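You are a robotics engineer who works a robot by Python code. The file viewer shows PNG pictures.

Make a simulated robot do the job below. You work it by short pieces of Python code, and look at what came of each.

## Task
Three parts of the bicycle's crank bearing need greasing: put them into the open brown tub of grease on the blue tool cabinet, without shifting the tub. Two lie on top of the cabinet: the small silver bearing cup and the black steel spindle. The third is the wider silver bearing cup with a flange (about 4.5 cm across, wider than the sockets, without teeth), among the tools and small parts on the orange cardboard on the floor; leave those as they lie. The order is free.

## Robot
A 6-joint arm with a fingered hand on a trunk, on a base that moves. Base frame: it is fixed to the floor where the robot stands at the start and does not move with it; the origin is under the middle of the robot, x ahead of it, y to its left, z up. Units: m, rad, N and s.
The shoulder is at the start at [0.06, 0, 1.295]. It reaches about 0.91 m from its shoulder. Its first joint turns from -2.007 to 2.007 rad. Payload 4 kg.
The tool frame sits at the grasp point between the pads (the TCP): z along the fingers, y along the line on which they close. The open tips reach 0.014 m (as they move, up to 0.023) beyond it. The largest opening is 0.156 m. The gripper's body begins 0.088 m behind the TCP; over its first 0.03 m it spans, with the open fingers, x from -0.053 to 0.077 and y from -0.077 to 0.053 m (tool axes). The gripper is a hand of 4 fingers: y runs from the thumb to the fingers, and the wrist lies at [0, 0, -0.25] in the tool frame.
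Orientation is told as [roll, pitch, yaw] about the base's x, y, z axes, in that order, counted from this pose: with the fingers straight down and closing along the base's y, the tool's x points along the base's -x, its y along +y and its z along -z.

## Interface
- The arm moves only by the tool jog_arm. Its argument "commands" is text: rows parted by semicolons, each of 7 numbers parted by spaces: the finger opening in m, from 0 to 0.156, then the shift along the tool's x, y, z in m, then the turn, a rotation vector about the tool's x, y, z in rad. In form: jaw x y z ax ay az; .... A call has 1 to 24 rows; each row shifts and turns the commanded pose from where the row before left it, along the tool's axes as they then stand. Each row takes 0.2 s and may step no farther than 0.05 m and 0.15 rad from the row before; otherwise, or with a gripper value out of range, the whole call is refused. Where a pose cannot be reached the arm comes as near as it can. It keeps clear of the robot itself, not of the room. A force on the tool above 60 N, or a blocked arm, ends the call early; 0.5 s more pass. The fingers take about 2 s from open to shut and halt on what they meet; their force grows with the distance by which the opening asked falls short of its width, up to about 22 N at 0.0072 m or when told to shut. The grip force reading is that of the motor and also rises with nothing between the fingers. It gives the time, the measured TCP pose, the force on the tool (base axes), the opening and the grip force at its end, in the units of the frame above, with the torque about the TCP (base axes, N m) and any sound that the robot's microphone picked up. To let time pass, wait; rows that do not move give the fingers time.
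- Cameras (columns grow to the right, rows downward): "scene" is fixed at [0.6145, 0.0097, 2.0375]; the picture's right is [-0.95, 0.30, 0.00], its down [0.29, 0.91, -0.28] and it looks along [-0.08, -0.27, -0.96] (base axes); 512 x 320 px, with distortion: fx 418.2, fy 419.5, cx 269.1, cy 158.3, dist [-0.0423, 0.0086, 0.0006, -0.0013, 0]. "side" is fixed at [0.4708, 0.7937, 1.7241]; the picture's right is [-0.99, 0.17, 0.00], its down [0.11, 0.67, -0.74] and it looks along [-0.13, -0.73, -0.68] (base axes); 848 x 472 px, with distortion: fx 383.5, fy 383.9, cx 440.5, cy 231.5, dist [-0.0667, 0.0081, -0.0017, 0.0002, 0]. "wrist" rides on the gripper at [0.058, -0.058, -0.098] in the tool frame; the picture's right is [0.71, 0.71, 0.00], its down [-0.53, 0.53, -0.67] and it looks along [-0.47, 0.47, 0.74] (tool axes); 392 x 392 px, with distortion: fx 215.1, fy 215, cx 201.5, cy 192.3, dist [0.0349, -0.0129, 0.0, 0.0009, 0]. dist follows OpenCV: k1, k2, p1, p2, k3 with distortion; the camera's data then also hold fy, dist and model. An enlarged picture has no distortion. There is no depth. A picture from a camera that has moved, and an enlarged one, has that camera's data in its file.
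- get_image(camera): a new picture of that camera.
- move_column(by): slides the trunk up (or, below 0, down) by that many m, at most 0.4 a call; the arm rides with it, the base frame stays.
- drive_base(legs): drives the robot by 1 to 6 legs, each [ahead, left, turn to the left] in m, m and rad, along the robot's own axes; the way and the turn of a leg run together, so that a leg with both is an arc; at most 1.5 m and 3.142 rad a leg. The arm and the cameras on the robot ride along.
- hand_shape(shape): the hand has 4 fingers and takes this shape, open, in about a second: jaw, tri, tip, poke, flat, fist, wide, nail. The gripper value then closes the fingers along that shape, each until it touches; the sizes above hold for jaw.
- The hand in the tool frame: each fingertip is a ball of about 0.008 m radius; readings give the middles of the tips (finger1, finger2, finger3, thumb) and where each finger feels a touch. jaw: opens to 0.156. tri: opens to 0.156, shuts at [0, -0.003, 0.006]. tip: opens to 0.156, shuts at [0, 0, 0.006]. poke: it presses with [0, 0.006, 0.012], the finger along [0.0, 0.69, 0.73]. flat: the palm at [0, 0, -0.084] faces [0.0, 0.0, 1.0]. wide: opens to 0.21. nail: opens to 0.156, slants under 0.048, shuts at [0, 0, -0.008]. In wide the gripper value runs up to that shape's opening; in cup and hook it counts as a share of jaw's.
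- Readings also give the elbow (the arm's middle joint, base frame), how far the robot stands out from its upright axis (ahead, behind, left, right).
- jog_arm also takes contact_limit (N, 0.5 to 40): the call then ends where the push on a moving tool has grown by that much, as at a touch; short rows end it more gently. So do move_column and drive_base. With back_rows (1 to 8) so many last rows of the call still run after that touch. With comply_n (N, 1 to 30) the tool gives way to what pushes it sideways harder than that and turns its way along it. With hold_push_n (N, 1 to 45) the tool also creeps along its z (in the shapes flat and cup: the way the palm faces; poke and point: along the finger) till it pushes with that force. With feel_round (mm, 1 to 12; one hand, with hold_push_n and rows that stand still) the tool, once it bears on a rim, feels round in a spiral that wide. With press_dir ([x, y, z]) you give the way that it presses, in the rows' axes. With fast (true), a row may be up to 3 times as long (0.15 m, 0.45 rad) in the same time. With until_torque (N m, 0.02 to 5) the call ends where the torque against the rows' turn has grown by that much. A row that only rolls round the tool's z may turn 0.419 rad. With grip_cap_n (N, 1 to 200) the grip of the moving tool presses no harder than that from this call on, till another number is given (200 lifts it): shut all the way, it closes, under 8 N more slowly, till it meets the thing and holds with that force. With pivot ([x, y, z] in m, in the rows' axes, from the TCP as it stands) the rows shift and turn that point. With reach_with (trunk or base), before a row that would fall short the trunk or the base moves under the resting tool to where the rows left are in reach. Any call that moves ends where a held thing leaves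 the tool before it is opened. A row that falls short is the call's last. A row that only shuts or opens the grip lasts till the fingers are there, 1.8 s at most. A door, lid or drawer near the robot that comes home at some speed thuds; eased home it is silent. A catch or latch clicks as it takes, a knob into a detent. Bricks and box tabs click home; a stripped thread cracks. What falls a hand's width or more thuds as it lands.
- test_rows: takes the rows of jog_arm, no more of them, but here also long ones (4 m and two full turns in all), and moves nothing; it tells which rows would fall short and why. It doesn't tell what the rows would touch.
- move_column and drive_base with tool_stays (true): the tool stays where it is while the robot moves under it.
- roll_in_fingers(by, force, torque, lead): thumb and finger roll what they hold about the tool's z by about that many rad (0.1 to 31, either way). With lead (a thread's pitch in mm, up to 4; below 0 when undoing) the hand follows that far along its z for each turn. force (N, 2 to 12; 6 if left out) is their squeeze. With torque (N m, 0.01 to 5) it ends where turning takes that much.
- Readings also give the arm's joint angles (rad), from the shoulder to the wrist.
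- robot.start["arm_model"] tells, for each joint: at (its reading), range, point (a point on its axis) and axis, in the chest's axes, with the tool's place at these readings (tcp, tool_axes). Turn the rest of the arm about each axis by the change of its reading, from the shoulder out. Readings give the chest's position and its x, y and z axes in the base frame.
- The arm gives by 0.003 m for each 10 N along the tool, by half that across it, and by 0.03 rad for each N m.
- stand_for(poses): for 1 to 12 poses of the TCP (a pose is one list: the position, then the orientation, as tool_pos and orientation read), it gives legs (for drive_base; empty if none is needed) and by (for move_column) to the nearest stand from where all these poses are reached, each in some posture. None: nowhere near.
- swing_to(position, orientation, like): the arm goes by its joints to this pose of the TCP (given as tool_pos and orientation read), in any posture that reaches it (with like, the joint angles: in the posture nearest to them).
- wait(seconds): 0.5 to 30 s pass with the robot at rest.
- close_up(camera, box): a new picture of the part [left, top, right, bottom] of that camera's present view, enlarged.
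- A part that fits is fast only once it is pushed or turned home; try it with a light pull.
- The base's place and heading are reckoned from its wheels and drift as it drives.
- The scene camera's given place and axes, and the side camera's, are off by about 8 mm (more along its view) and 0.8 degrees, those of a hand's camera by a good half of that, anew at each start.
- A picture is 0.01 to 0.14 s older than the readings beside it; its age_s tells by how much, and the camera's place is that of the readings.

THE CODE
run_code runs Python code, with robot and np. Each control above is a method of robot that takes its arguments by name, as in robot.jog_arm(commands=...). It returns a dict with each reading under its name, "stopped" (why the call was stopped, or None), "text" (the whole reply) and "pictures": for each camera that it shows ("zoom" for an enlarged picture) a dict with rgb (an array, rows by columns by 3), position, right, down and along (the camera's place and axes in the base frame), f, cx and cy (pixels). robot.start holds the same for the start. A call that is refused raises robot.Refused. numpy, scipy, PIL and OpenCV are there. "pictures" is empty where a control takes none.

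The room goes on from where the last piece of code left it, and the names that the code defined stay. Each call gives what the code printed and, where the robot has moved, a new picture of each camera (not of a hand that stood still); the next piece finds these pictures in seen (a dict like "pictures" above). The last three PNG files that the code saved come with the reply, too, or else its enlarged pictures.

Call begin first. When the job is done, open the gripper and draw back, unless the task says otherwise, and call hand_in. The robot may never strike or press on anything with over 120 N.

Request:
begin()

```text
The code runs in /workdir/runs/start0.
t: 0.0
tool_pos: [0.5197, -0.1429, 1.274]
orientation: [0.0, -0.001, 0.001]
contact_force: [0.1, -0.2, -0.4]
wrist_torque: [0.0, -0.01, 0.0]
width: 0.1559
grip_force: 0.0
shape: jaw
fingertips: [[0.0857, -0.0001, 0.0058], [0.0002, 0.0862, 0.0065], [-0.0862, -0.0001, 0.0056], [0.0007, -0.086, 0.0062]]
joint angles: [0.302, 0.328, 0.0, 1.497, 0.0, 1.316, -1.874]
elbow: [0.1844, -0.0368, 1.5756]
trunk travel left (down, up): [-0.85, 0.14]
robot x, y, heading: [0.0009, -0.0, 0.002]
stands out: [0.615, 0.322, 0.372, 0.371]
chest position: [-0.0, 0.0005, 1.2947]
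chest axes: [[1.0, 0.0, 0.0001], [0.0, 1.0, 0.0], [-0.0001, 0.0, 1.0]]
at 0 s; pictures: scene, wrist, side
```

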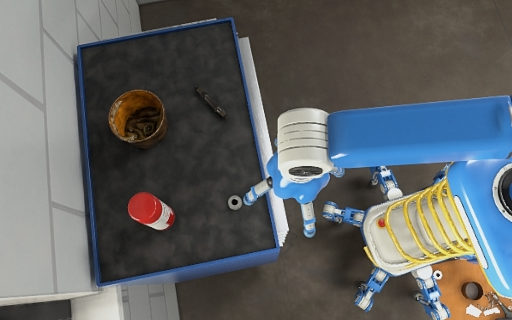

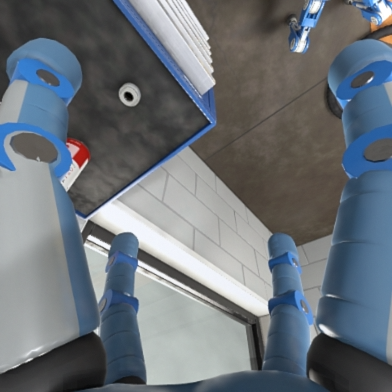

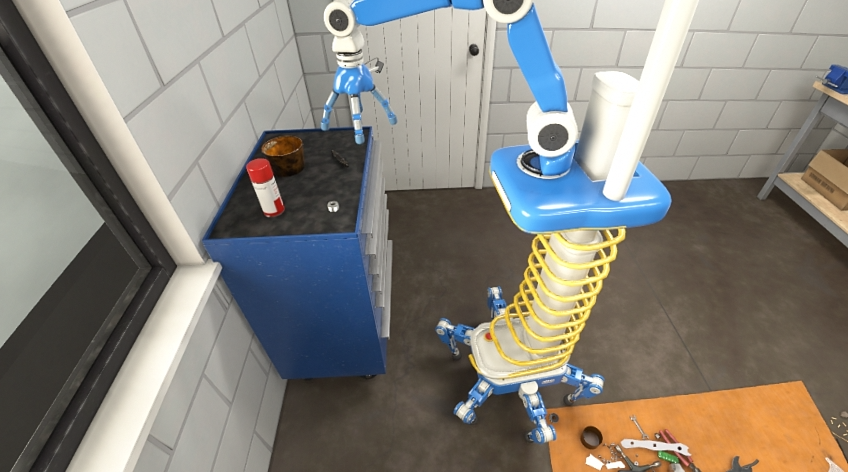

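```python
print(robot.start.keys())
for k,v in robot.start.items():
    if k not in('pictures','text'): print(k,v)
for c,p in robot.start['pictures'].items():
    print(c,{k:(v if k!='rgb' else v.shape) for k,v in p.items()})
r1=robot.close_up(camera='scene',box=[60,10,300,300])
r2=robot.close_up(camera='side',box=[520,360,848,472])
r3=robot.close_up(camera='scene',box=[400,240,512,320])
print({k:(v if k!='rgb' else v.shape) for k,v in r1['pictures']['zoom'].items()})
```

```text
dict_keys(['stopped', 'text', 't', 'tool_pos', 'orientation', 'contact_force', 'wrist_torque', 'width', 'grip_force', 'shape', 'fingertips', 'joint angles', 'elbow', 'trunk travel left (down, up)', 'robot x, y, heading', 'stands out', 'chest position', 'chest axes', 'pictures', 'arm_model'])
stopped None
t 0.0
tool_pos [0.5197, -0.1429, 1.274]
orientation [0.0, -0.001, 0.001]
contact_force [0.1, -0.2, -0.4]
wrist_torque [0.0, -0.01, 0.0]
width 0.1559
grip_force 0.0
shape jaw
fingertips [[0.0857, -0.0001, 0.0058], [0.0002, 0.0862, 0.0065], [-0.0862, -0.0001, 0.0056], [0.0007, -0.086, 0.0062]]
joint angles [0.302, 0.328, 0.0, 1.497, 0.0, 1.316, -1.874]
elbow [0.1844, -0.0368, 1.5756]
trunk travel left (down, up) [-0.85, 0.14]
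robot x, y, heading [0.0009, -0.0, 0.002]
stands out [0.615, 0.322, 0.372, 0.371]
chest position [-0.0, 0.0005, 1.2947]
chest axes [[1.0, 0.0, 0.0001], [0.0, 1.0, 0.0], [-0.0001, 0.0, 1.0]]
arm_model {'at': [0.30247, 0.32777, 0.0, 1.49732, -0.00017, 1.3165, -1.87396], 'range': [[-1.95477, 1.95477], [-0.31416, 2.70526], [0.0, 0.0], [0.03491, 2.56563], [-2.86234, 2.86234], [-2.00713, 2.00713], [-3.00197, 3.00197]], 'point': [[0.0601, 0.0, -0.1], [0.0602, 0.0001, 0.0], [0.0888, -0.0089, 0.0881], [0.1885, -0.04, 0.2819], [0.3007, -0.075, 0.2891], [0.5205, -0.1436, 0.2292], [0.5205, -0.1436, 0.1592]], 'axis': [[-0.0001, 0.0, -1.0], [0.2979, 0.9546, -0.0001], [0.0, 0.0, 0.0], [0.2979, 0.9546, -0.0001], [0.9239, -0.2883, -0.2517], [0.2978, 0.9546, -0.0002], [-0.0002, -0.0001, -1.0]], 'slides': [False, False, False, False, False, False, False], 'tcp': [0.5204, -0.1436, -0.0211], 'tool_axes': [[-1.0, -0.0008, 0.0002], [-0.0008, 1.0, -0.0001], [-0.0002, -0.0001, -1.0]]}
scene {'position': array([0.6145, 0.0097, 2.0375]), 'right': array([-0.9532,  0.3022,  0.    ]), 'down': array([ 0.2901,  0.9149, -0.2807]), 'along': array([-0.0848, -0.2676, -0.9598]), 'f': 418.2, 'cx': 269.1, 'cy': 158.3, 'fy': 419.5, 'dist': array([-0.0423,  0.0086,  0.0006, -0.0013,  0.    ]), 'model': 'radial', 'age_s': 0.07, 'rgb': (320, 512, 3)}
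wrist {'position': array([ 0.4618, -0.2016,  1.3728]), 'right': array([-7.070e-01,  7.072e-01, -6.000e-04]), 'down': array([0.5257, 0.526 , 0.6686]), 'along': array([ 0.4731,  0.4725, -0.7436]), 'f': 215.1, 'cx': 201.5, 'cy': 192.3, 'fy': 215.0, 'dist': array([ 0.0349, -0.0129,  0.    ,  0.0009,  0.    ]), 'model': 'radial', 'age_s': 0.044, 'rgb': (392, 392, 3)}
side {'position': array([0.4708, 0.7937, 1.7241]), 'right': array([-0.9855,  0.1699,  0.    ]), 'down': array([ 0.1148,  0.6661, -0.737 ]), 'along': array([-0.1252, -0.7263, -0.6759]), 'f': 383.5, 'cx': 440.5, 'cy': 231.5, 'fy': 383.9, 'dist': array([-0.0667,  0.0081, -0.0017,  0.0002,  0.    ]), 'model': 'radial', 'age_s': 0.061, 'rgb': (472, 848, 3)}
{'position': array([0.6145, 0.0097, 2.0375]), 'right': array([-0.9532,  0.3022,  0.    ]), 'down': array([ 0.2901,  0.9149, -0.2807]), 'along': array([-0.0848, -0.2676, -0.9598]), 'f': 456.6, 'cx': 300.0, 'cy': 163.7, 'age_s': 0.07, 'rgb': (320, 512, 3)}
at 0 s; pictures: 002_zoom.png, 003_zoom.png, 004_zoom.png
```

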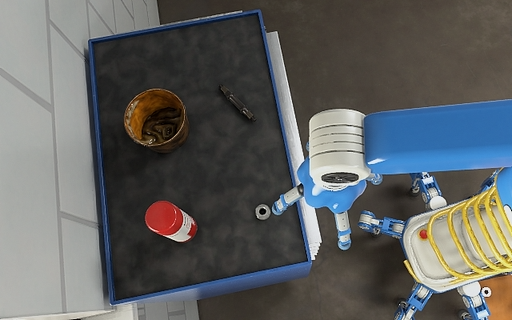

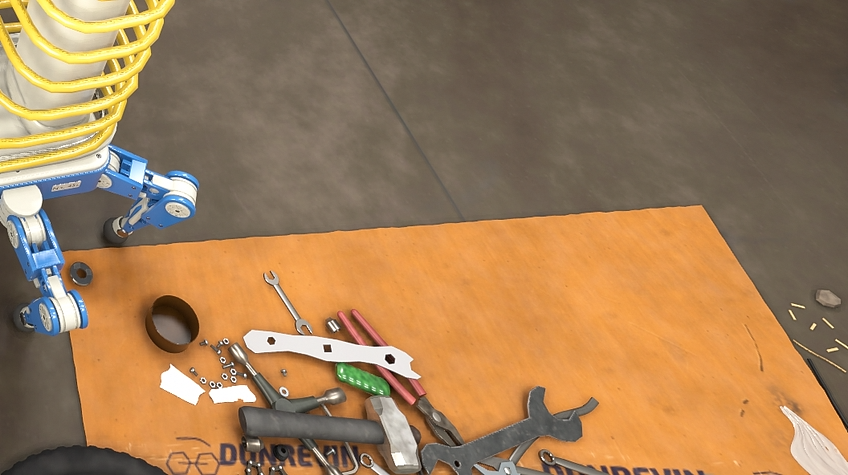

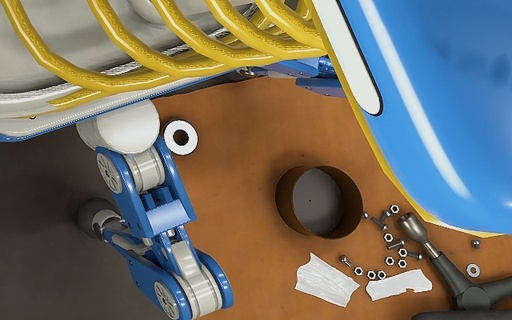

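```python
import cv2
from scipy.spatial.transform import Rotation as Rot
from PIL import Image
np.set_printoptions(precision=4,suppress=True)
def ray(p,u,v):
    fx=p['f']; fy=p.get('fy',fx)
    if 'dist' in p and p['dist'] is not None:
        K=np.array([[fx,0,p['cx']],[0,fy,p['cy']],[0,0,1.]])
        x,y=cv2.undistortPoints(np.array([[[u,v]]],float),K,np.array(p['dist'],float))[0,0]
    else:
        x=(u-p['cx'])/fx; y=(v-p['cy'])/fy
    d=np.array(p['along'])+x*np.array(p['right'])+y*np.array(p['down'])
    return np.array(p['position'],float),d/np.linalg.norm(d)
def onz(p,u,v,z):
    o,d=ray(p,u,v); return o+d*(z-o[2])/d[2]
def tri(*rs):
    A=np.zeros((3,3));b=np.zeros(3)
    for o,d in rs:
        M=np.eye(3)-np.outer(d,d);A+=M;b+=M@o
    x=np.linalg.solve(A,b)
    return x,[float(np.linalg.norm(np.cross(x-o,d))) for o,d in rs]
def proj(p,X):
    X=np.atleast_2d(X)-np.array(p['position'])
    c=np.stack([X@p['right'],X@p['down'],X@p['along']],1)
    fx=p['f']; fy=p.get('fy',fx)
    K=np.array([[fx,0,p['cx']],[0,fy,p['cy']],[0,0,1.]])
    d=np.array(p['dist'],float) if 'dist' in p else np.zeros(5)
    return cv2.projectPoints(c,np.zeros(3),np.zeros(3),K,d)[0][:,0]
P0=robot.start['pictures']
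sc,sd,wr=P0['scene'],P0['side'],P0['wrist']
print('small cup',tri(ray(sc,235,202),ray(sd,333,205),ray(wr,129,94)))
print('spindle',tri(ray(sc,210,103),ray(sd,340,157)))
print('tub rim',tri(ray(sc,136,116),ray(sd,282,146)))
print('can top',tri(ray(sc,143,207),ray(sd,258,164)))
print('corner',tri(ray(sc,279,249),ray(sd,359,235),ray(wr,214,123)))
print('corner',tri(ray(sc,98,286),ray(sd,205,240)))
print('corner',tri(ray(sc,233,18),ray(sd,373,127)))
print('corner',tri(ray(sc,78,46),ray(sd,264,131)))
print('flange',tri(ray(sc,438,275),ray(sd,554,417)))
a=robot.close_up(camera='scene',box=[95,70,245,165])
b=robot.close_up(camera='side',box=[240,120,380,225])
c=robot.close_up(camera='side',box=[500,380,620,450])
```

```text
small cup (array([ 0.6435, -0.2025,  0.9666]), [0.004007855461691944, 0.0030180705682866715, 0.0011831723648961876])
spindle (array([ 0.6295, -0.4907,  0.9659]), [0.0014271774993140569, 0.0014271774993142685])
tub rim (array([ 0.8206, -0.4794,  1.0395]), [0.002226613553799594, 0.002226613553799602])
can top (array([ 0.8327, -0.2215,  1.1281]), [0.0008051048353205589, 0.000805104835320987])
corner (array([ 0.5697, -0.0545,  0.9612]), [0.002687752076443068, 0.003294861423906663, 0.0050702865538578045])
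corner (array([ 1.0211, -0.1053,  0.9623]), [0.0020010958966735627, 0.0020010958966735553])
corner (array([ 0.4946, -0.7462,  0.9477]), [0.005765581775250356, 0.005765581775250309])
corner (array([ 0.9606, -0.7967,  0.9479]), [0.0052405258721186085, 0.005240525872118518])
flange (array([-0.1375,  0.2288,  0.0241]), [0.008621385078334431, 0.008621385078334166])
at 0 s; pictures: 005_zoom.png, 006_zoom.png, 007_zoom.png
```

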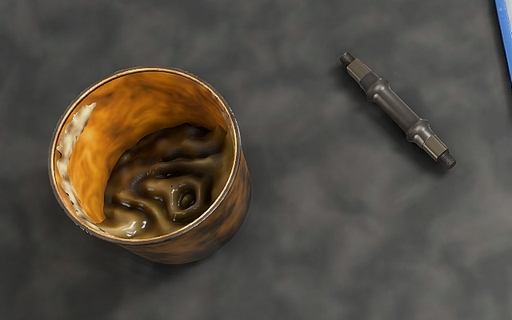

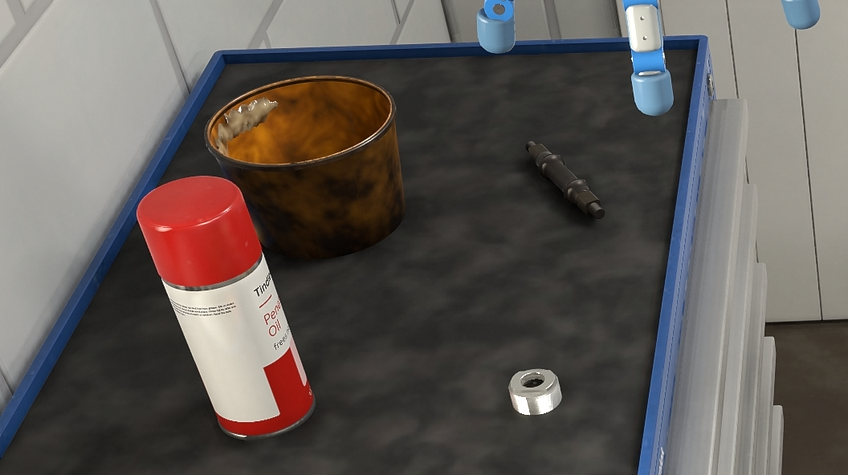

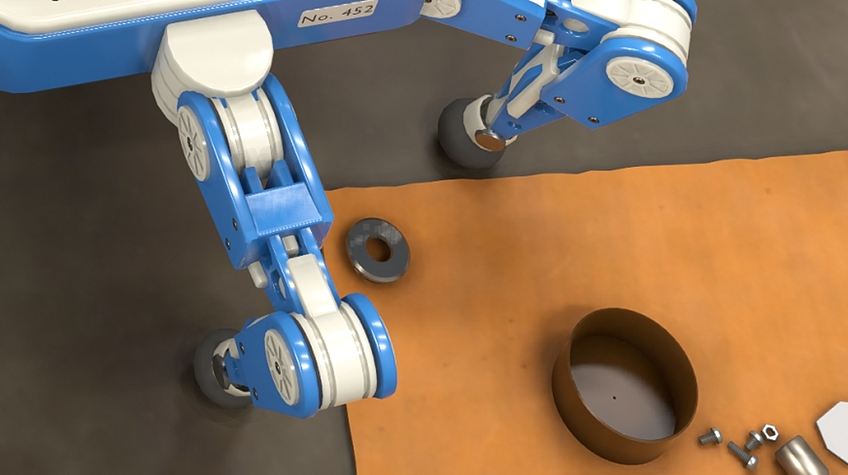

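```python
R0=np.diag([-1.,1,-1])
def Rof(o): return Rot.from_euler('xyz',o).as_matrix()@R0
def oof(R): return Rot.from_matrix(R@R0.T).as_euler('xyz')
S={'r':robot.start,'w':0.156}
def upd(r):
    S['r']=r; return r
def show(r=None):
    r=r or S['r']
    print({k:r.get(k) for k in ['t','stopped','tool_pos','orientation','contact_force','wrist_torque','width','grip_force']})
def rows_to(pos,o=None,w=None,step=0.04,astep=0.12,start=None):
    r=S['r']
    p0,Rc=(np.array(r['tool_pos']),Rof(r['orientation'])) if start is None else start
    R1=Rc if o is None else (np.array(o) if np.shape(o)==(3,3) else Rof(o))
    w=S['w'] if w is None else w
    d=np.array(pos,float)-p0
    rv=Rot.from_matrix(Rc.T@R1).as_rotvec()
    n=int(max(1,np.ceil(np.linalg.norm(d)/step),np.ceil(np.linalg.norm(rv)/astep)))
    rows=[];R=Rc.copy()
    for i in range(n):
        rows.append([w,*(R.T@d/n),*(rv/n)])
        R=R@Rot.from_rotvec(rv/n).as_matrix()
    return rows
def fmt(rows): return '; '.join(' '.join('%.5f'%x for x in r) for r in rows)
def goto(pos,o=None,w=None,step=0.04,astep=0.12,**kw):
    rows=rows_to(pos,o,w,step,astep)
    if w is not None: S['w']=w
    for i in range(0,len(rows),24):
        r=upd(robot.jog_arm(commands=fmt(rows[i:i+24]),**kw))
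        if r['stopped']: print('STOPPED',r['stopped']); break
    return r
def grip(w,n=1,**kw):
    S['w']=w
    return upd(robot.jog_arm(commands=fmt([[w,0,0,0,0,0,0]]*n),**kw))
def pic(c): return robot.get_image(camera=c)['pictures'][c]
def zoom(c,box): return robot.close_up(camera=c,box=[int(round(b)) for b in box])['pictures']['zoom']
def save(im,name): Image.fromarray(im if isinstance(im,np.ndarray) else im['rgb']).save(name)
ims=[]
r=grip(0.035); print(r['text'])
ims.append(zoom('side',[290,40,420,170])['rgb'])
r=upd(robot.hand_shape(shape='tip')); S['w']=0.156; print(r['fingertips'])
r=grip(0.035); print(r['fingertips'])
ims.append(zoom('side',[290,40,420,170])['rgb'])
r=upd(robot.hand_shape(shape='nail')); S['w']=0.156; print(r['fingertips'])
r=grip(0.035); print(r['fingertips'])
ims.append(zoom('side',[290,40,420,170])['rgb'])
save(np.hstack([i[:,180:670] for i in ims]),'shapes.png')
```

```text
t: 2.9
tool_pos: [0.5199, -0.1428, 1.2739]
orientation: [0.0, -0.001, 0.001]
contact_force: [-0.8, 0.3, 0.2]
mean force: [-0.05, 0.08, 0.0]
wrist_torque: [0.01, 0.01, 0.04]
width: 0.033
grip_force: 0.0
shape: jaw
fingertips: [[0.0209, 0.0004, 0.0053], [0.0003, 0.0213, 0.005], [-0.021, -0.0004, 0.0052], [0.0, -0.0236, 0.0061]]
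joint angles: [0.302, 0.328, 0.0, 1.497, 0.0, 1.316, -1.874]
elbow: [0.1844, -0.0368, 1.5756]
joints allow a turn about the tool's z of: [4.887, -1.047]
trunk travel left (down, up): [-0.85, 0.14]
robot x, y, heading: [0.0009, -0.0, 0.002]
stands out: [0.585, 0.322, 0.372, 0.371]
chest position: [0.0002, 0.0006, 1.2947]
chest axes: [[1.0, 0.0, 0.0], [0.0, 1.0, 0.0], [0.0, 0.0, 1.0]]
[[0.1111, 0.0001, -0.0082], [-0.0003, 0.0846, 0.0066], [-0.1107, 0.0001, -0.0084], [0.0, -0.0846, 0.0065]]
[[0.1112, 0.0002, -0.0084], [0.0002, 0.0233, 0.0054], [-0.1117, -0.0001, -0.0084], [0.0006, -0.0252, 0.0059]]
[[0.114, -0.0003, -0.0096], [0.0003, 0.0847, 0.0071], [-0.1141, -0.0009, -0.0102], [-0.0007, -0.0851, 0.0071]]
[[0.1111, -0.0001, -0.0087], [0.0, 0.0249, -0.0073], [-0.1123, -0.0004, -0.0095], [0.0001, -0.0251, -0.0081]]
at 10 s; pictures: scene, wrist, side, shapes.png
```

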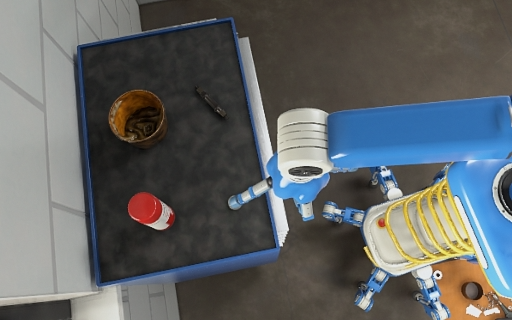

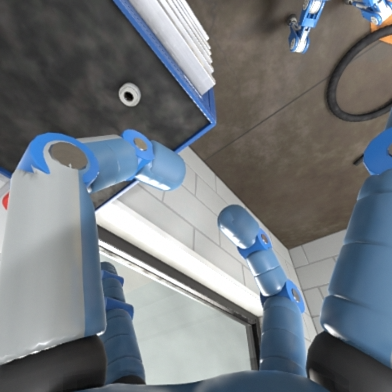

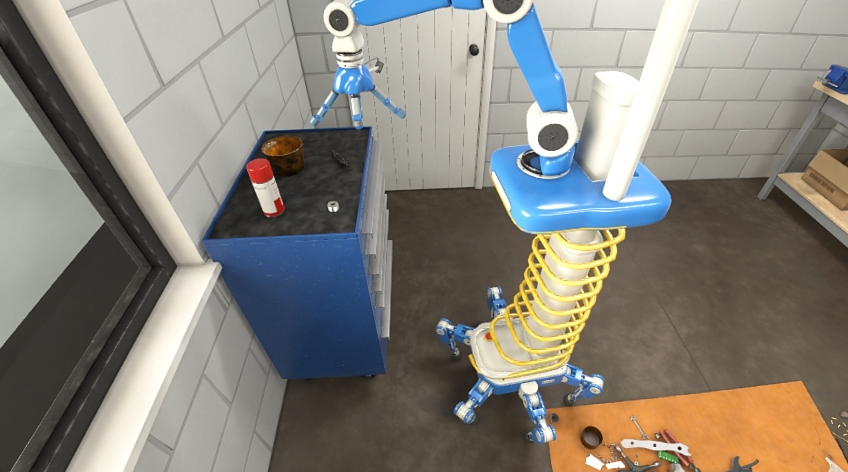

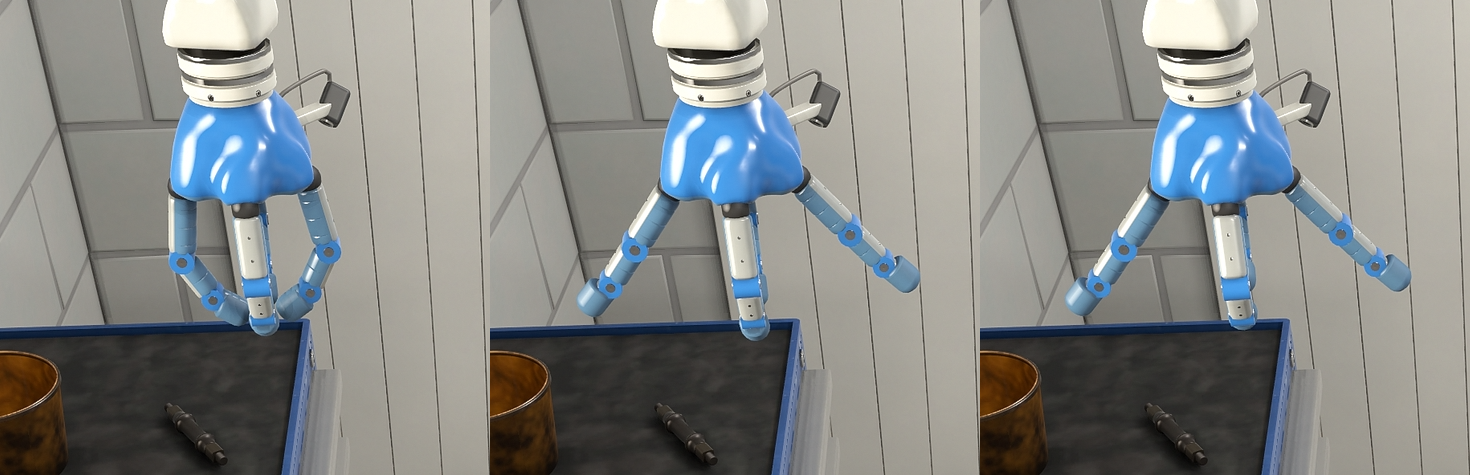

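```python
r=upd(robot.hand_shape(shape='jaw')); S['w']=0.156
z1=zoom('side',[360,270,660,460]); save(z1,'a.png')
z2=zoom('scene',[250,130,512,320]); save(z2,'b.png')
for nm,uv in dict(door1=(390,191),door2=(488,187),wall=(755,178),cabfl=(385,375),cabbl=(281,378),cardA=(548,407),cardB=(801,381),cardC=(551,470),f1=(455,352),f2=(570,398),f3=(531,437)).items():
    print(nm,onz(sd,*uv,0.0))
print(robot.stand_for(poses=[[0.82,-0.48,1.02,0,0,0],[0.82,-0.48,1.15,0,0,0],[0.63,-0.49,0.96,0,0,0],[0.64,-0.2,0.96,0,0,0]])['text'])
zs=a['pictures']['zoom']; zd=b['pictures']['zoom']
print('sp end1',tri(ray(zs,346,57),ray(zd,531,146)))
print('sp end2',tri(ray(zs,450,164),ray(zd,598,213)))
```

```text
door1 [ 0.4496 -1.5675  0.    ]
door2 [-0.2907 -1.4915  0.    ]
wall [-2.5211 -1.2556  0.    ]
cabfl [ 0.584  -0.1071  0.    ]
cabbl [ 1.0774 -0.1685  0.    ]
cardA [-0.1267  0.1747  0.    ]
cardB [-1.4039  0.3135  0.    ]
cardC [-0.0463  0.4237  0.    ]
f1 [ 0.2311 -0.1715  0.    ]
f2 [-0.2414  0.1542  0.    ]
f3 [-0.0085  0.2846  0.    ]
legs: [[0.15, -0.375, 0.0]]
by: 0.0
sp end1 (array([ 0.6572, -0.5548,  0.9573]), [0.005430212981927252, 0.005430212981927101])
sp end2 (array([ 0.5994, -0.4342,  0.9593]), [0.004766222869602932, 0.004766222869603053])
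at 11 s; pictures: scene, wrist, side, a.png, b.png
```

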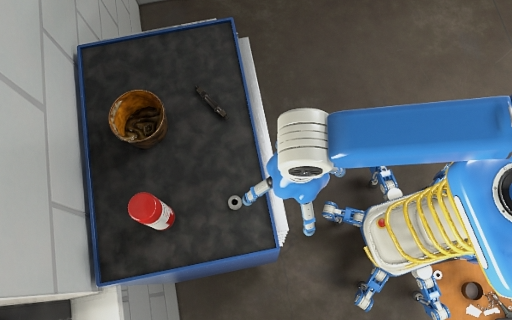

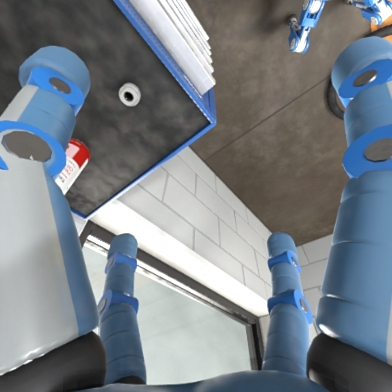

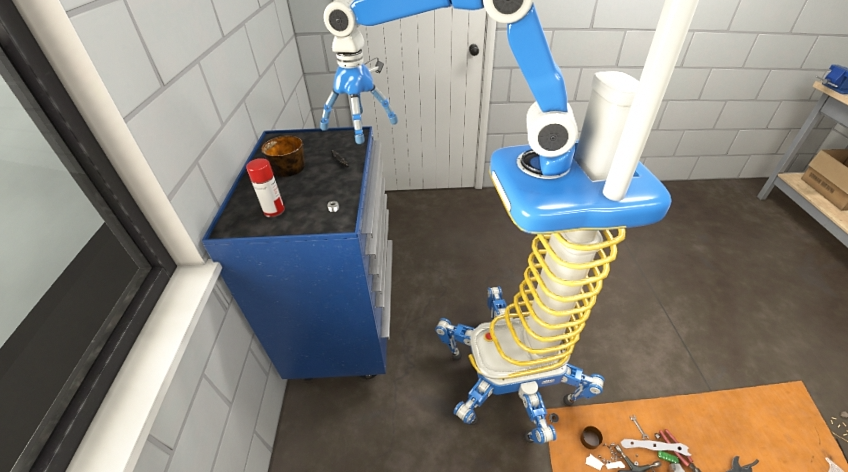

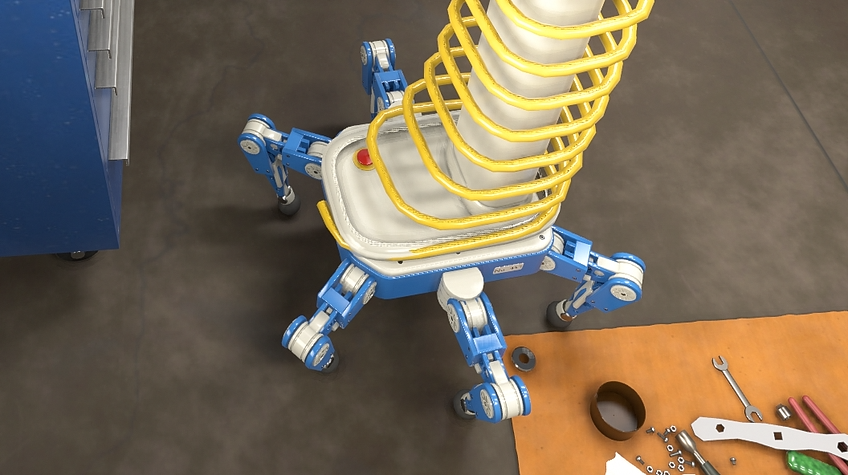

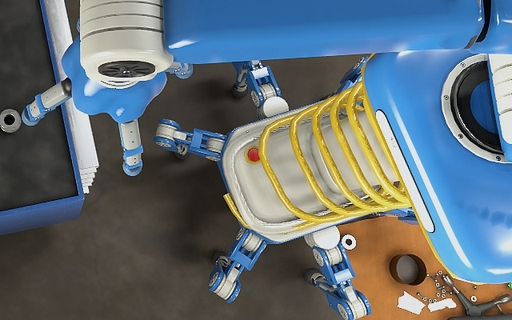

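```python
r=upd(robot.drive_base(legs=[[0,-0.37,0]])); print(r['text'])
z1=zoom('side',[320,200,620,400]); save(z1,'a.png')
z2=zoom('side',[520,380,680,472]); save(z2,'b.png')
z3=zoom('scene',[400,245,512,320]); save(z3,'c.png')
```

```text
t: 17.3
tool_pos: [0.517, -0.5325, 1.2733]
orientation: [0.001, 0.001, -0.011]
contact_force: [0.3, -0.7, 0.6]
wrist_torque: [-0.03, -0.01, 0.02]
width: 0.1547
grip_force: 0.0
shape: jaw
fingertips: [[0.0857, -0.0003, 0.0076], [-0.0009, 0.0861, 0.0068], [-0.085, -0.0004, 0.0067], [0.0012, -0.0856, 0.0057]]
joint angles: [0.302, 0.326, 0.0, 1.497, 0.0, 1.316, -1.874]
elbow: [0.1868, -0.4236, 1.5765]
trunk travel left (down, up): [-0.85, 0.14]
robot x, y, heading: [-0.0034, -0.3815, -0.01]
stands out: [0.616, 0.333, 0.372, 0.371]
chest position: [-0.0011, -0.3819, 1.2954]
chest axes: [[0.9999, -0.0137, -0.0004], [0.0137, 0.9999, 0.0004], [0.0004, -0.0004, 1.0]]
at 17 s; pictures: scene, wrist, side, a.png, b.png, c.png
```

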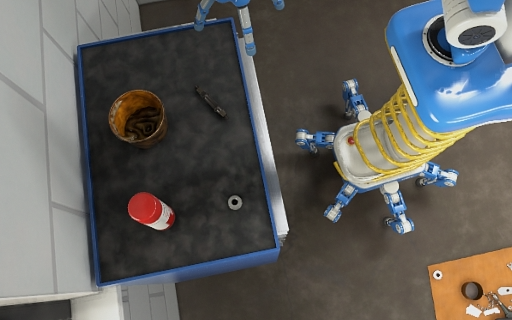

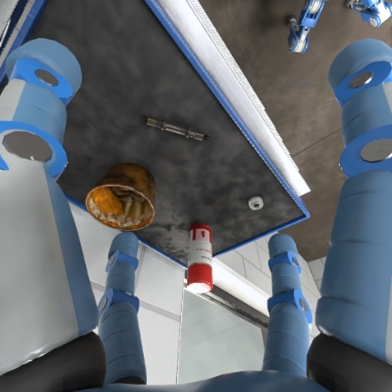

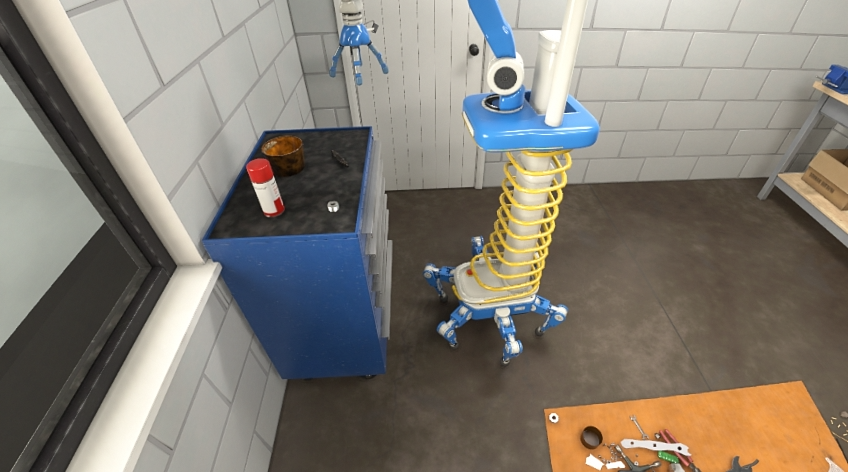

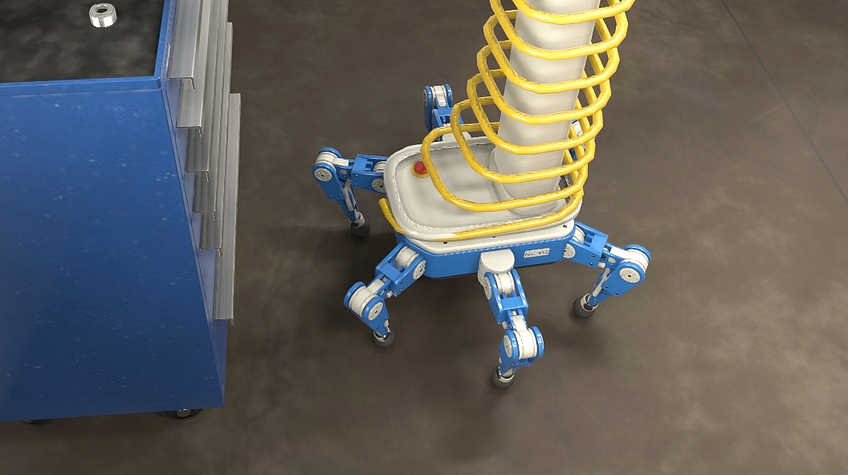

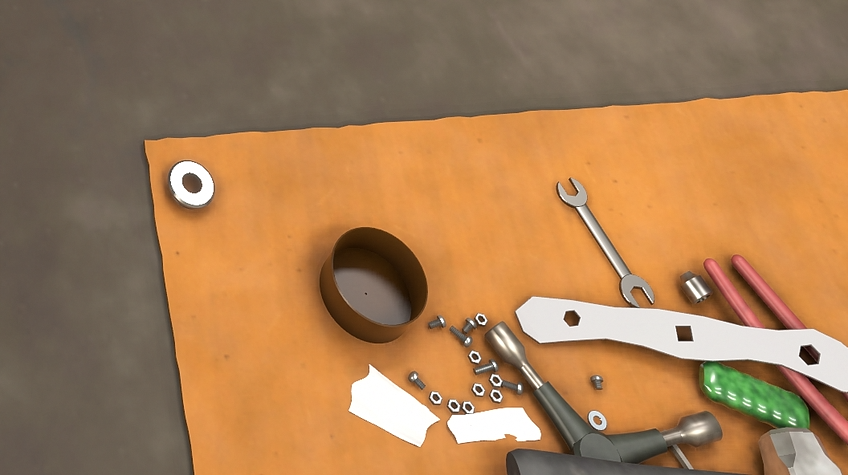

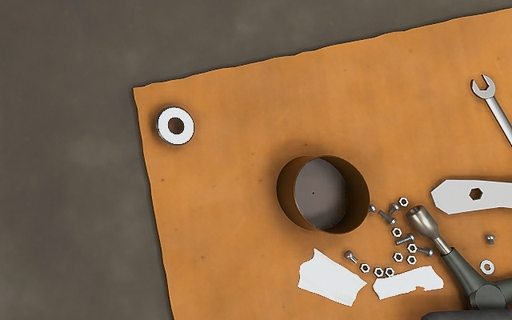

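```python
n=np.array([0.994,-0.108,0]); t=np.array([0.108,0.994,0])
def onplane(p,u,v,nn,c):
    o,d=ray(p,u,v); return o+d*(c-nn@o)/(nn@d)
c0=t@np.array([0.5697,-0.0545,0.96])
for uv in [(232,318),(193,77),(200,126),(208,170),(214,211),(220,248),(163,85),(224,405)]:
    for dc in (0,-0.03):
        X=onplane(z1,*uv,t,c0+dc); print(uv,X,round(X@n,3),end=' | ')
    print()
for uv in [(240,94)]:
    X=onplane(z1,*uv,t,c0-0.66); print(uv,X,round(X@n,3))
print('ring',tri(ray(z2,191.5,183),ray(z3,175.5,125)))
print(np.linalg.norm(onz(z3,157,125,0.02)-onz(z3,194,125,0.02)),np.linalg.norm(onz(z3,175,107,0.02)-onz(z3,175,143,0.02)))
for uv in [(383,340),(502,381),(584,309),(360,229)]:
    print(onz(z1,*uv,0.02))
w1=zoom('wrist',[70,90,290,310]); save(w1,'a.png')
s1=zoom('scene',[200,100,360,260]); save(s1,'b.png')
```

```text
(232, 318) [ 0.5307 -0.0503  0.4134] 0.533 | (232, 318) [ 0.5329 -0.0807  0.3662] 0.538 | 
(193, 77) [ 0.5293 -0.0501  0.9646] 0.532 | (193, 77) [ 0.5314 -0.0805  0.9373] 0.537 | 
(200, 126) [ 0.5308 -0.0503  0.8761] 0.533 | (200, 126) [ 0.5329 -0.0807  0.8456] 0.538 | 
(208, 170) [ 0.5298 -0.0502  0.788 ] 0.532 | (208, 170) [ 0.532  -0.0806  0.7543] 0.537 | 
(214, 211) [ 0.531  -0.0503  0.6977] 0.533 | (214, 211) [ 0.5331 -0.0807  0.6607] 0.539 | 
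(220, 248) [ 0.5312 -0.0503  0.6081] 0.533 | (220, 248) [ 0.5334 -0.0807  0.5679] 0.539 | 
(163, 85) [ 0.5683 -0.0543  0.9531] 0.571 | (163, 85) [ 0.5718 -0.0849  0.9253] 0.578 | 
(224, 405) [ 0.5727 -0.0548  0.117 ] 0.575 | (224, 405) [ 0.5764 -0.0854  0.0591] 0.582 | 
(240, 94) [ 0.4756 -0.7083  0.3032] 0.549
ring (array([-0.1398,  0.2282,  0.0143]), [0.009070537393669337, 0.009070537393669226])
0.04162025872786552 0.03925122295018342
[ 0.2341 -0.195   0.02  ]
[ 0.0107 -0.0609  0.02  ]
[-0.217  -0.1945  0.02  ]
[ 0.2307 -0.4938  0.02  ]
at 17 s; pictures: a.png, b.png
```

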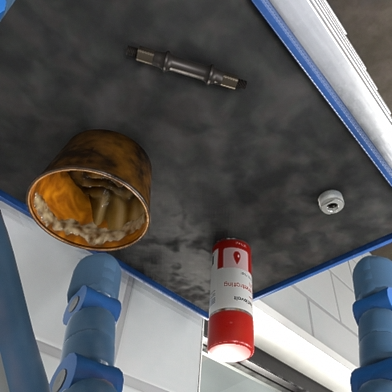

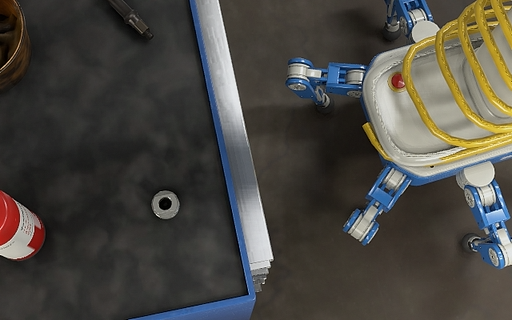

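```python
print('small cup by wrist',onz(w1,331,203,0.966))
print('spindle ends',onz(w1,130,52,0.958),onz(w1,244,85,0.958))
print('corner',onz(seen['wrist'],308,216,0.961))
print('thumb etc', tri(ray(seen['scene'],251,50),ray(seen['side'],360,82)), tri(ray(seen['scene'],198,27),ray(seen['side'],332,74)))
print('start:',tri(ray(sc,309,232),ray(sd,359,139)), tri(ray(sc,248,199),ray(sd,324,127)))
```

```text
small cup by wrist [ 0.6479 -0.2016  0.966 ]
spindle ends [ 0.6657 -0.5462  0.958 ] [ 0.6059 -0.4277  0.958 ]
corner [ 0.5767 -0.0519  0.961 ]
thumb etc (array([ 0.5142, -0.4436,  1.2592]), [0.0037625857183507055, 0.003762585718350581]) (array([ 0.6061, -0.5313,  1.2598]), [0.003516841037331451, 0.0035168410373313114])
start: (array([ 0.5215, -0.0491,  1.2709]), [0.0019322763048993364, 0.0019322763048994697]) (array([ 0.6102, -0.142 ,  1.2637]), [0.002447640226988741, 0.0024476402269885166])
at 17 s; pictures: none, as the robot has not moved
```

```python
r=upd(robot.drive_base(legs=[[0,0,-0.098],[0.125,0,0]])); print(r['text'])
z1=zoom('side',[320,200,620,400]); save(z1,'a.png')
```

```text
t: 21.1
tool_pos: [0.627, -0.5923, 1.274]
orientation: [-0.003, -0.001, -0.109]
contact_force: [0.0, -0.3, -0.5]
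wrist_torque: [0.0, 0.02, -0.01]
width: 0.1547
grip_force: 0.2
shape: jaw
fingertips: [[0.0857, -0.0003, 0.0076], [0.0006, 0.0862, 0.0064], [-0.085, -0.0004, 0.0067], [0.0012, -0.0856, 0.0057]]
joint angles: [0.302, 0.328, 0.0, 1.497, 0.0, 1.316, -1.874]
elbow: [0.3075, -0.4562, 1.5779]
trunk travel left (down, up): [-0.85, 0.14]
robot x, y, heading: [0.124, -0.3956, -0.11]
stands out: [0.616, 0.324, 0.372, 0.372]
chest position: [0.1253, -0.3926, 1.2954]
chest axes: [[0.9941, -0.1084, -0.0007], [0.1084, 0.9941, -0.0012], [0.0008, 0.0011, 1.0]]
at 21 s; pictures: scene, wrist, side, a.png
```

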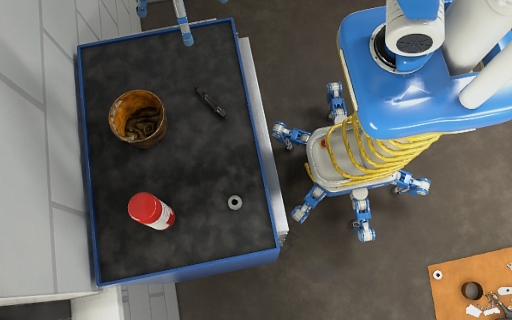

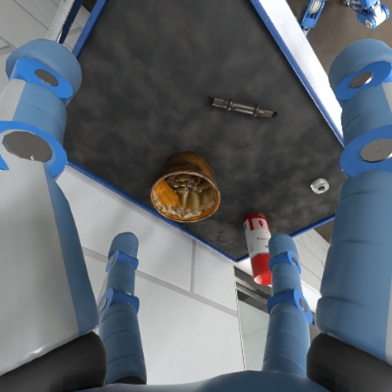

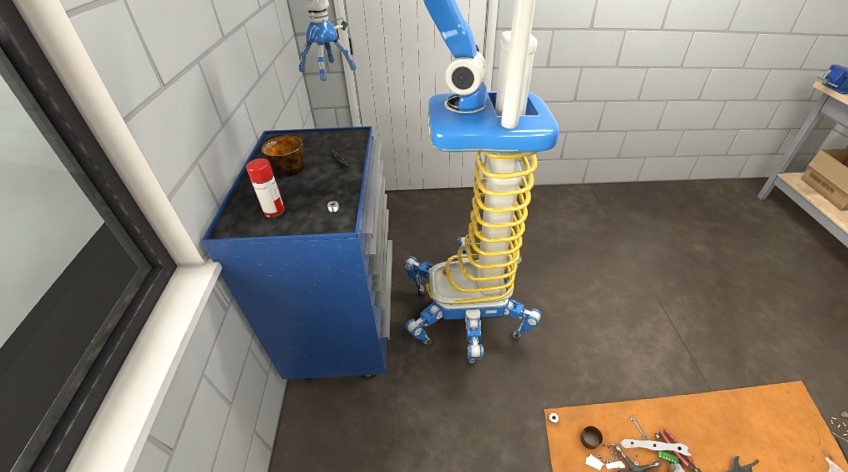

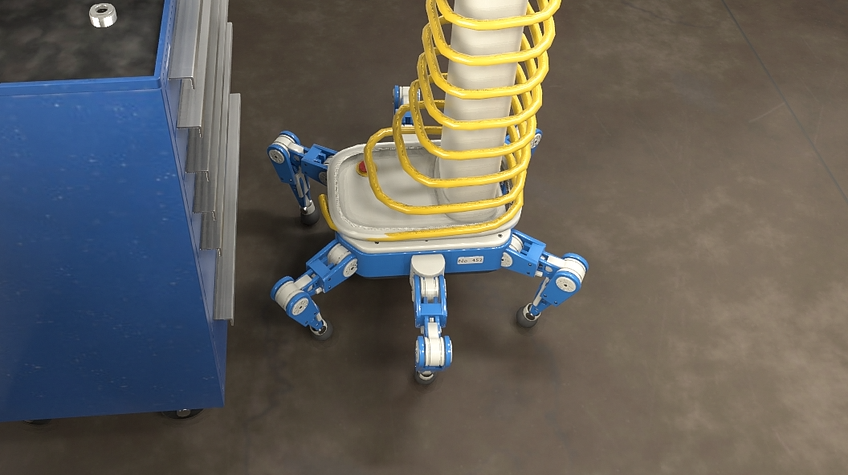

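```python
def zoom_at(c,X,half,base=None):
    p=base or pic(c); u,v=proj(p,X)[0]
    H,W=p['rgb'].shape[:2]
    hw=half*W/H
    u=min(max(u,hw),W-hw); v=min(max(v,half),H-half)
    return zoom(c,[u-hw,v-half,u+hw,v+half])
TUB=np.array([0.825,-0.477,1.04])
for P in ([0.80,-0.475,1.17],):
    print(robot.test_rows(commands=fmt(rows_to(P,[0,0,-0.11],step=1)))['text'])
views=[]
for yaw in (-0.11,-1.68,-3.25):
    r=goto([0.80,-0.475,1.18],[0,0,yaw]); show()
    grip(0.156,2)
    p=pic('wrist'); z=zoom_at('wrist',TUB-[0,0,0.02],85,p); views.append((p,z))
save(np.hstack([v[1]['rgb'] for v in views]),'a.png')
save(np.hstack([v[0]['rgb'] for v in views]),'b.png')
```

```text
every row is in reach
fingertips at the last pose, as now bent (base frame): [[0.713, -0.467, 1.163], [0.808, -0.391, 1.164], [0.884, -0.486, 1.163], [0.79, -0.562, 1.164]]
{'t': 23.5, 'stopped': None, 'tool_pos': [0.7986, -0.4734, 1.1825], 'orientation': [-0.001, -0.003, -0.109], 'contact_force': [0.6, 1.2, 0.5], 'wrist_torque': [0.0, -0.02, 0.0], 'width': 0.1547, 'grip_force': 0.0}
{'t': 28.3, 'stopped': None, 'tool_pos': [0.8008, -0.4757, 1.1791], 'orientation': [-0.002, 0.009, -1.683], 'contact_force': [0.2, 0.3, 0.7], 'wrist_torque': [0.0, -0.03, 0.02], 'width': 0.1547, 'grip_force': 0.1}
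{'t': 32.0, 'stopped': None, 'tool_pos': [0.8001, -0.476, 1.1791], 'orientation': [0.001, -0.003, 3.029], 'contact_force': [0.1, 0.5, -0.3], 'wrist_torque': [0.0, -0.02, 0.0], 'width': 0.1547, 'grip_force': 0.0}
at 32 s; pictures: scene, wrist, side, a.png, b.png
```

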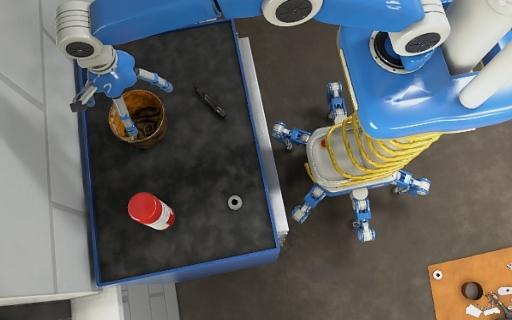

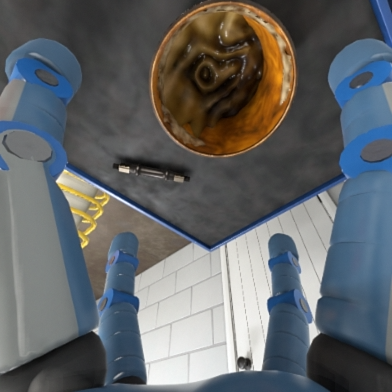

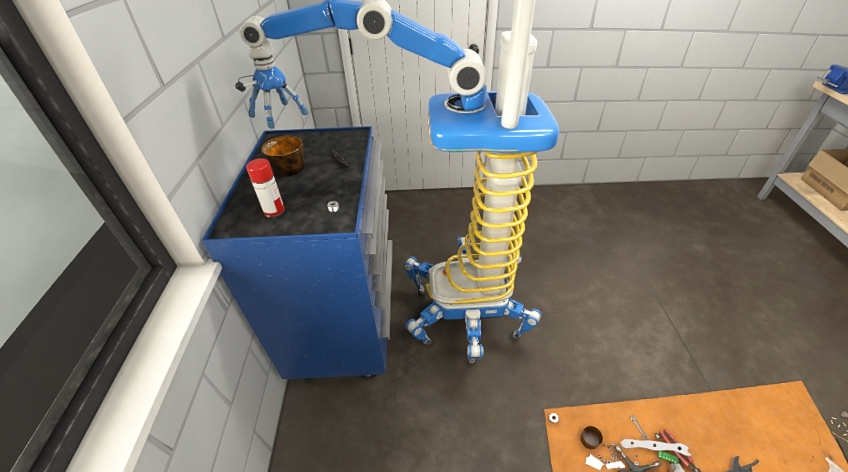

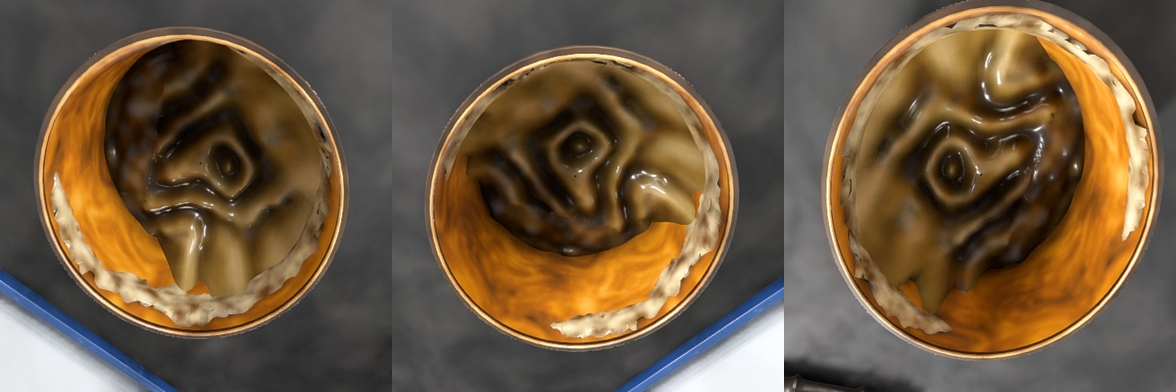

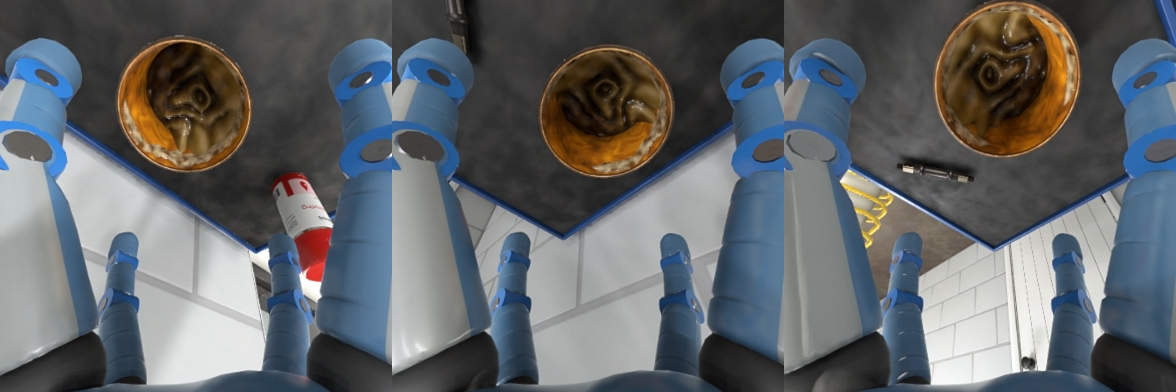

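```python
from scipy.optimize import least_squares
Z=[v[1] for v in views]
rim=[[(192,35),(40,176),(343,200),(210,332),(82,76),(300,92),(80,280),(310,283)],
     [(583-392,52),(431-392,205),(733-392,195),(585-392,346),(480-392,95),(690-392,98),(474-392,302),(692-392,300)],
     [(1010-784,8),(829-784,205),(1166-784,160),(985-784,354),(885-784,65),(1118-784,52),(870-784,305),(1118-784,290)]]
def res(x):
    out=[]
    for z,pts in zip(Z,rim):
        for u,v in pts:
            X=onz(z,u,v,x[2]); out.append(np.hypot(*(X[:2]-x[:2]))-x[3])
    return out
f=least_squares(res,[0.82,-0.48,1.04,0.07]); print(f.x,np.std(f.fun))
print('swirl',tri(ray(Z[0],226,160),ray(Z[1],577-392,145),ray(Z[2],954-784,168)))
print('speck',tri(ray(Z[0],200,162),ray(Z[1],580-392,171),ray(Z[2],982-784,166)))
print('peak',tri(ray(Z[0],187,291),ray(Z[1],696-392,220)))
z=zoom_at('wrist',[0.635,-0.487,0.958],55); spv=[z]
r=goto([0.66,-0.475,1.10],[0,0,-2.6]); grip(0.156,2); show()
spv.append(zoom_at('wrist',[0.635,-0.487,0.958],75))
r=goto([0.63,-0.49,1.08],[0,0,-1.1]); grip(0.156,2); show()
spv.append(zoom_at('wrist',[0.635,-0.487,0.958],85))
save(np.hstack([v['rgb'] for v in spv]),'a.png')
```

```text
[ 0.821  -0.4817  1.0604  0.0675] 0.001665744954853775
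swirl (array([ 0.8122, -0.4698,  0.9849]), [0.0019385593232867481, 0.0011097896888603795, 0.0014423871230638424])
speck (array([ 0.8224, -0.4803,  0.9843]), [0.0017498284008991755, 0.0017710936745655085, 0.0018975826884237454])
peak (array([ 0.8726, -0.4498,  1.0298]), [0.0019696855539492776, 0.001969685553949292])
{'t': 34.5, 'stopped': None, 'tool_pos': [0.6601, -0.4735, 1.1004], 'orientation': [0.001, 0.005, -2.601], 'contact_force': [-0.8, -0.5, -0.4], 'wrist_torque': [-0.02, 0.01, 0.02], 'width': 0.1547, 'grip_force': 0.1}
{'t': 38.0, 'stopped': None, 'tool_pos': [0.6301, -0.4911, 1.0806], 'orientation': [-0.003, 0.002, -1.097], 'contact_force': [-0.3, 0.0, 0.6], 'wrist_torque': [0.01, -0.02, 0.03], 'width': 0.1547, 'grip_force': 0.0}
at 38 s; pictures: scene, wrist, side, a.png
```

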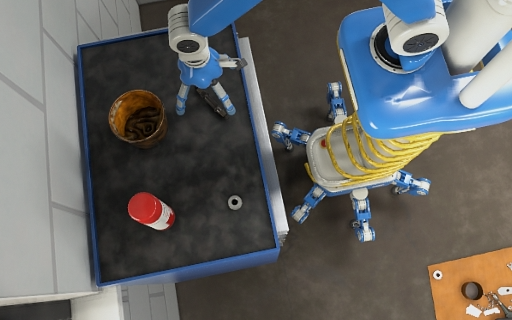

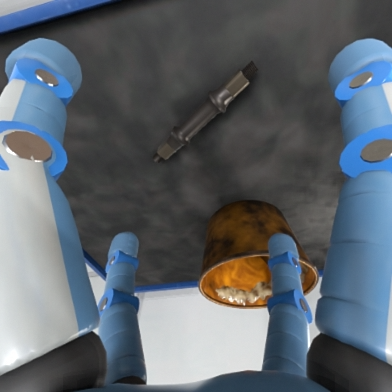

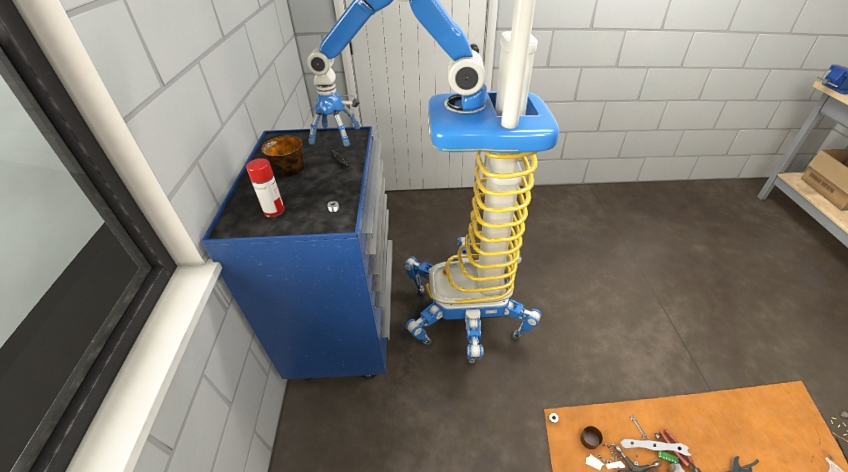

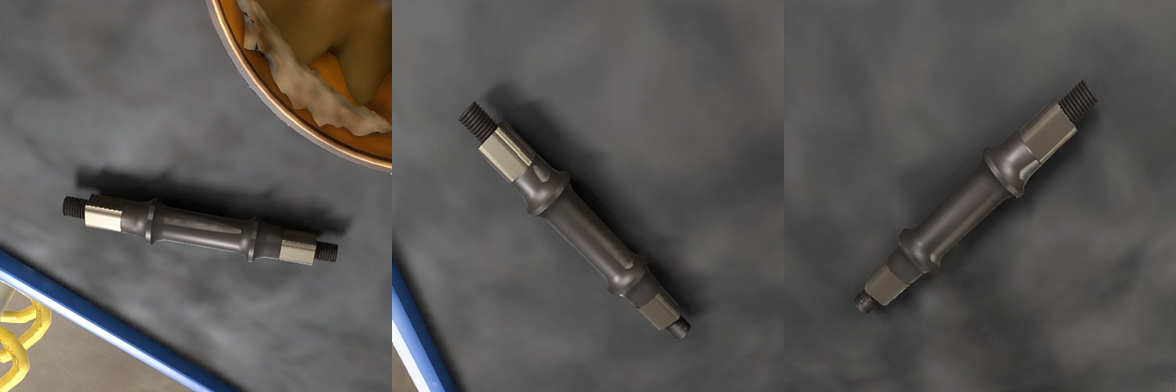

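```python
A=tri(ray(spv[0],65,206),ray(spv[1],468-392,110),ray(spv[2],1091-784,89))
B=tri(ray(spv[0],336,253),ray(spv[1],683-392,332),ray(spv[2],862-784,305))
print(A,B,np.linalg.norm(A[0]-B[0]))
r=goto([0.66,-0.33,1.08],[0,0,-1.1],w=0.04)
grip(0.04,1)
r=goto([0.66,-0.33,1.0],[0,0,-1.1]); show()
r=goto([0.66,-0.33,0.945],None,step=0.004,contact_limit=3); print(r['text'])
```

```text
(array([ 0.605 , -0.438 ,  0.9772]), [0.00018767049201633937, 0.001459030408480053, 0.0016051425311620403]) (array([ 0.6626, -0.5556,  0.977 ]), [0.0003506476354204042, 0.001379936418409168, 0.0017135775519369703]) 0.13090048466402326
{'t': 41.1, 'stopped': None, 'tool_pos': [0.6599, -0.3315, 1.0005], 'orientation': [0.003, 0.0, -1.099], 'contact_force': [0.2, -0.3, -1.2], 'wrist_torque': [0.02, -0.01, 0.01], 'width': 0.0383, 'grip_force': 0.1}
STOPPED stopped in row 8: the force on the tool changed by as much as was asked; the commanded pose now lies on the row's line, as far along as the tool got
t: 43.2
tool_pos: [0.6592, -0.3311, 0.9759]
orientation: [0.005, 0.0, -1.099]
contact_force: [-0.5, -0.4, -0.6]
wrist_torque: [0.02, -0.01, 0.02]
width: 0.0401
grip_force: 0.0
shape: jaw
fingertips: [[0.0281, 0.0002, 0.0058], [-0.0009, 0.0288, 0.0064], [-0.028, 0.0005, 0.0064], [0.0003, -0.0281, 0.0057]]
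joint angles: [-0.255, 0.787, 0.0, 1.73, 0.002, 0.621, -0.328]
elbow: [0.4269, -0.365, 1.4877]
joints allow a turn about the tool's z of: [3.316, -2.618]
trunk travel left (down, up): [-0.85, 0.14]
robot x, y, heading: [0.124, -0.3956, -0.11]
stands out: [0.587, 0.323, 0.372, 0.373]
chest position: [0.1245, -0.3951, 1.2936]
chest axes: [[0.9941, -0.1084, 0.0005], [0.1084, 0.9941, 0.0002], [-0.0005, -0.0002, 1.0]]
stopped in row 8: the force on the tool changed by as much as was asked; the commanded pose now lies on the row's line, as far along as the tool got
at 43 s; pictures: scene, wrist, side
```

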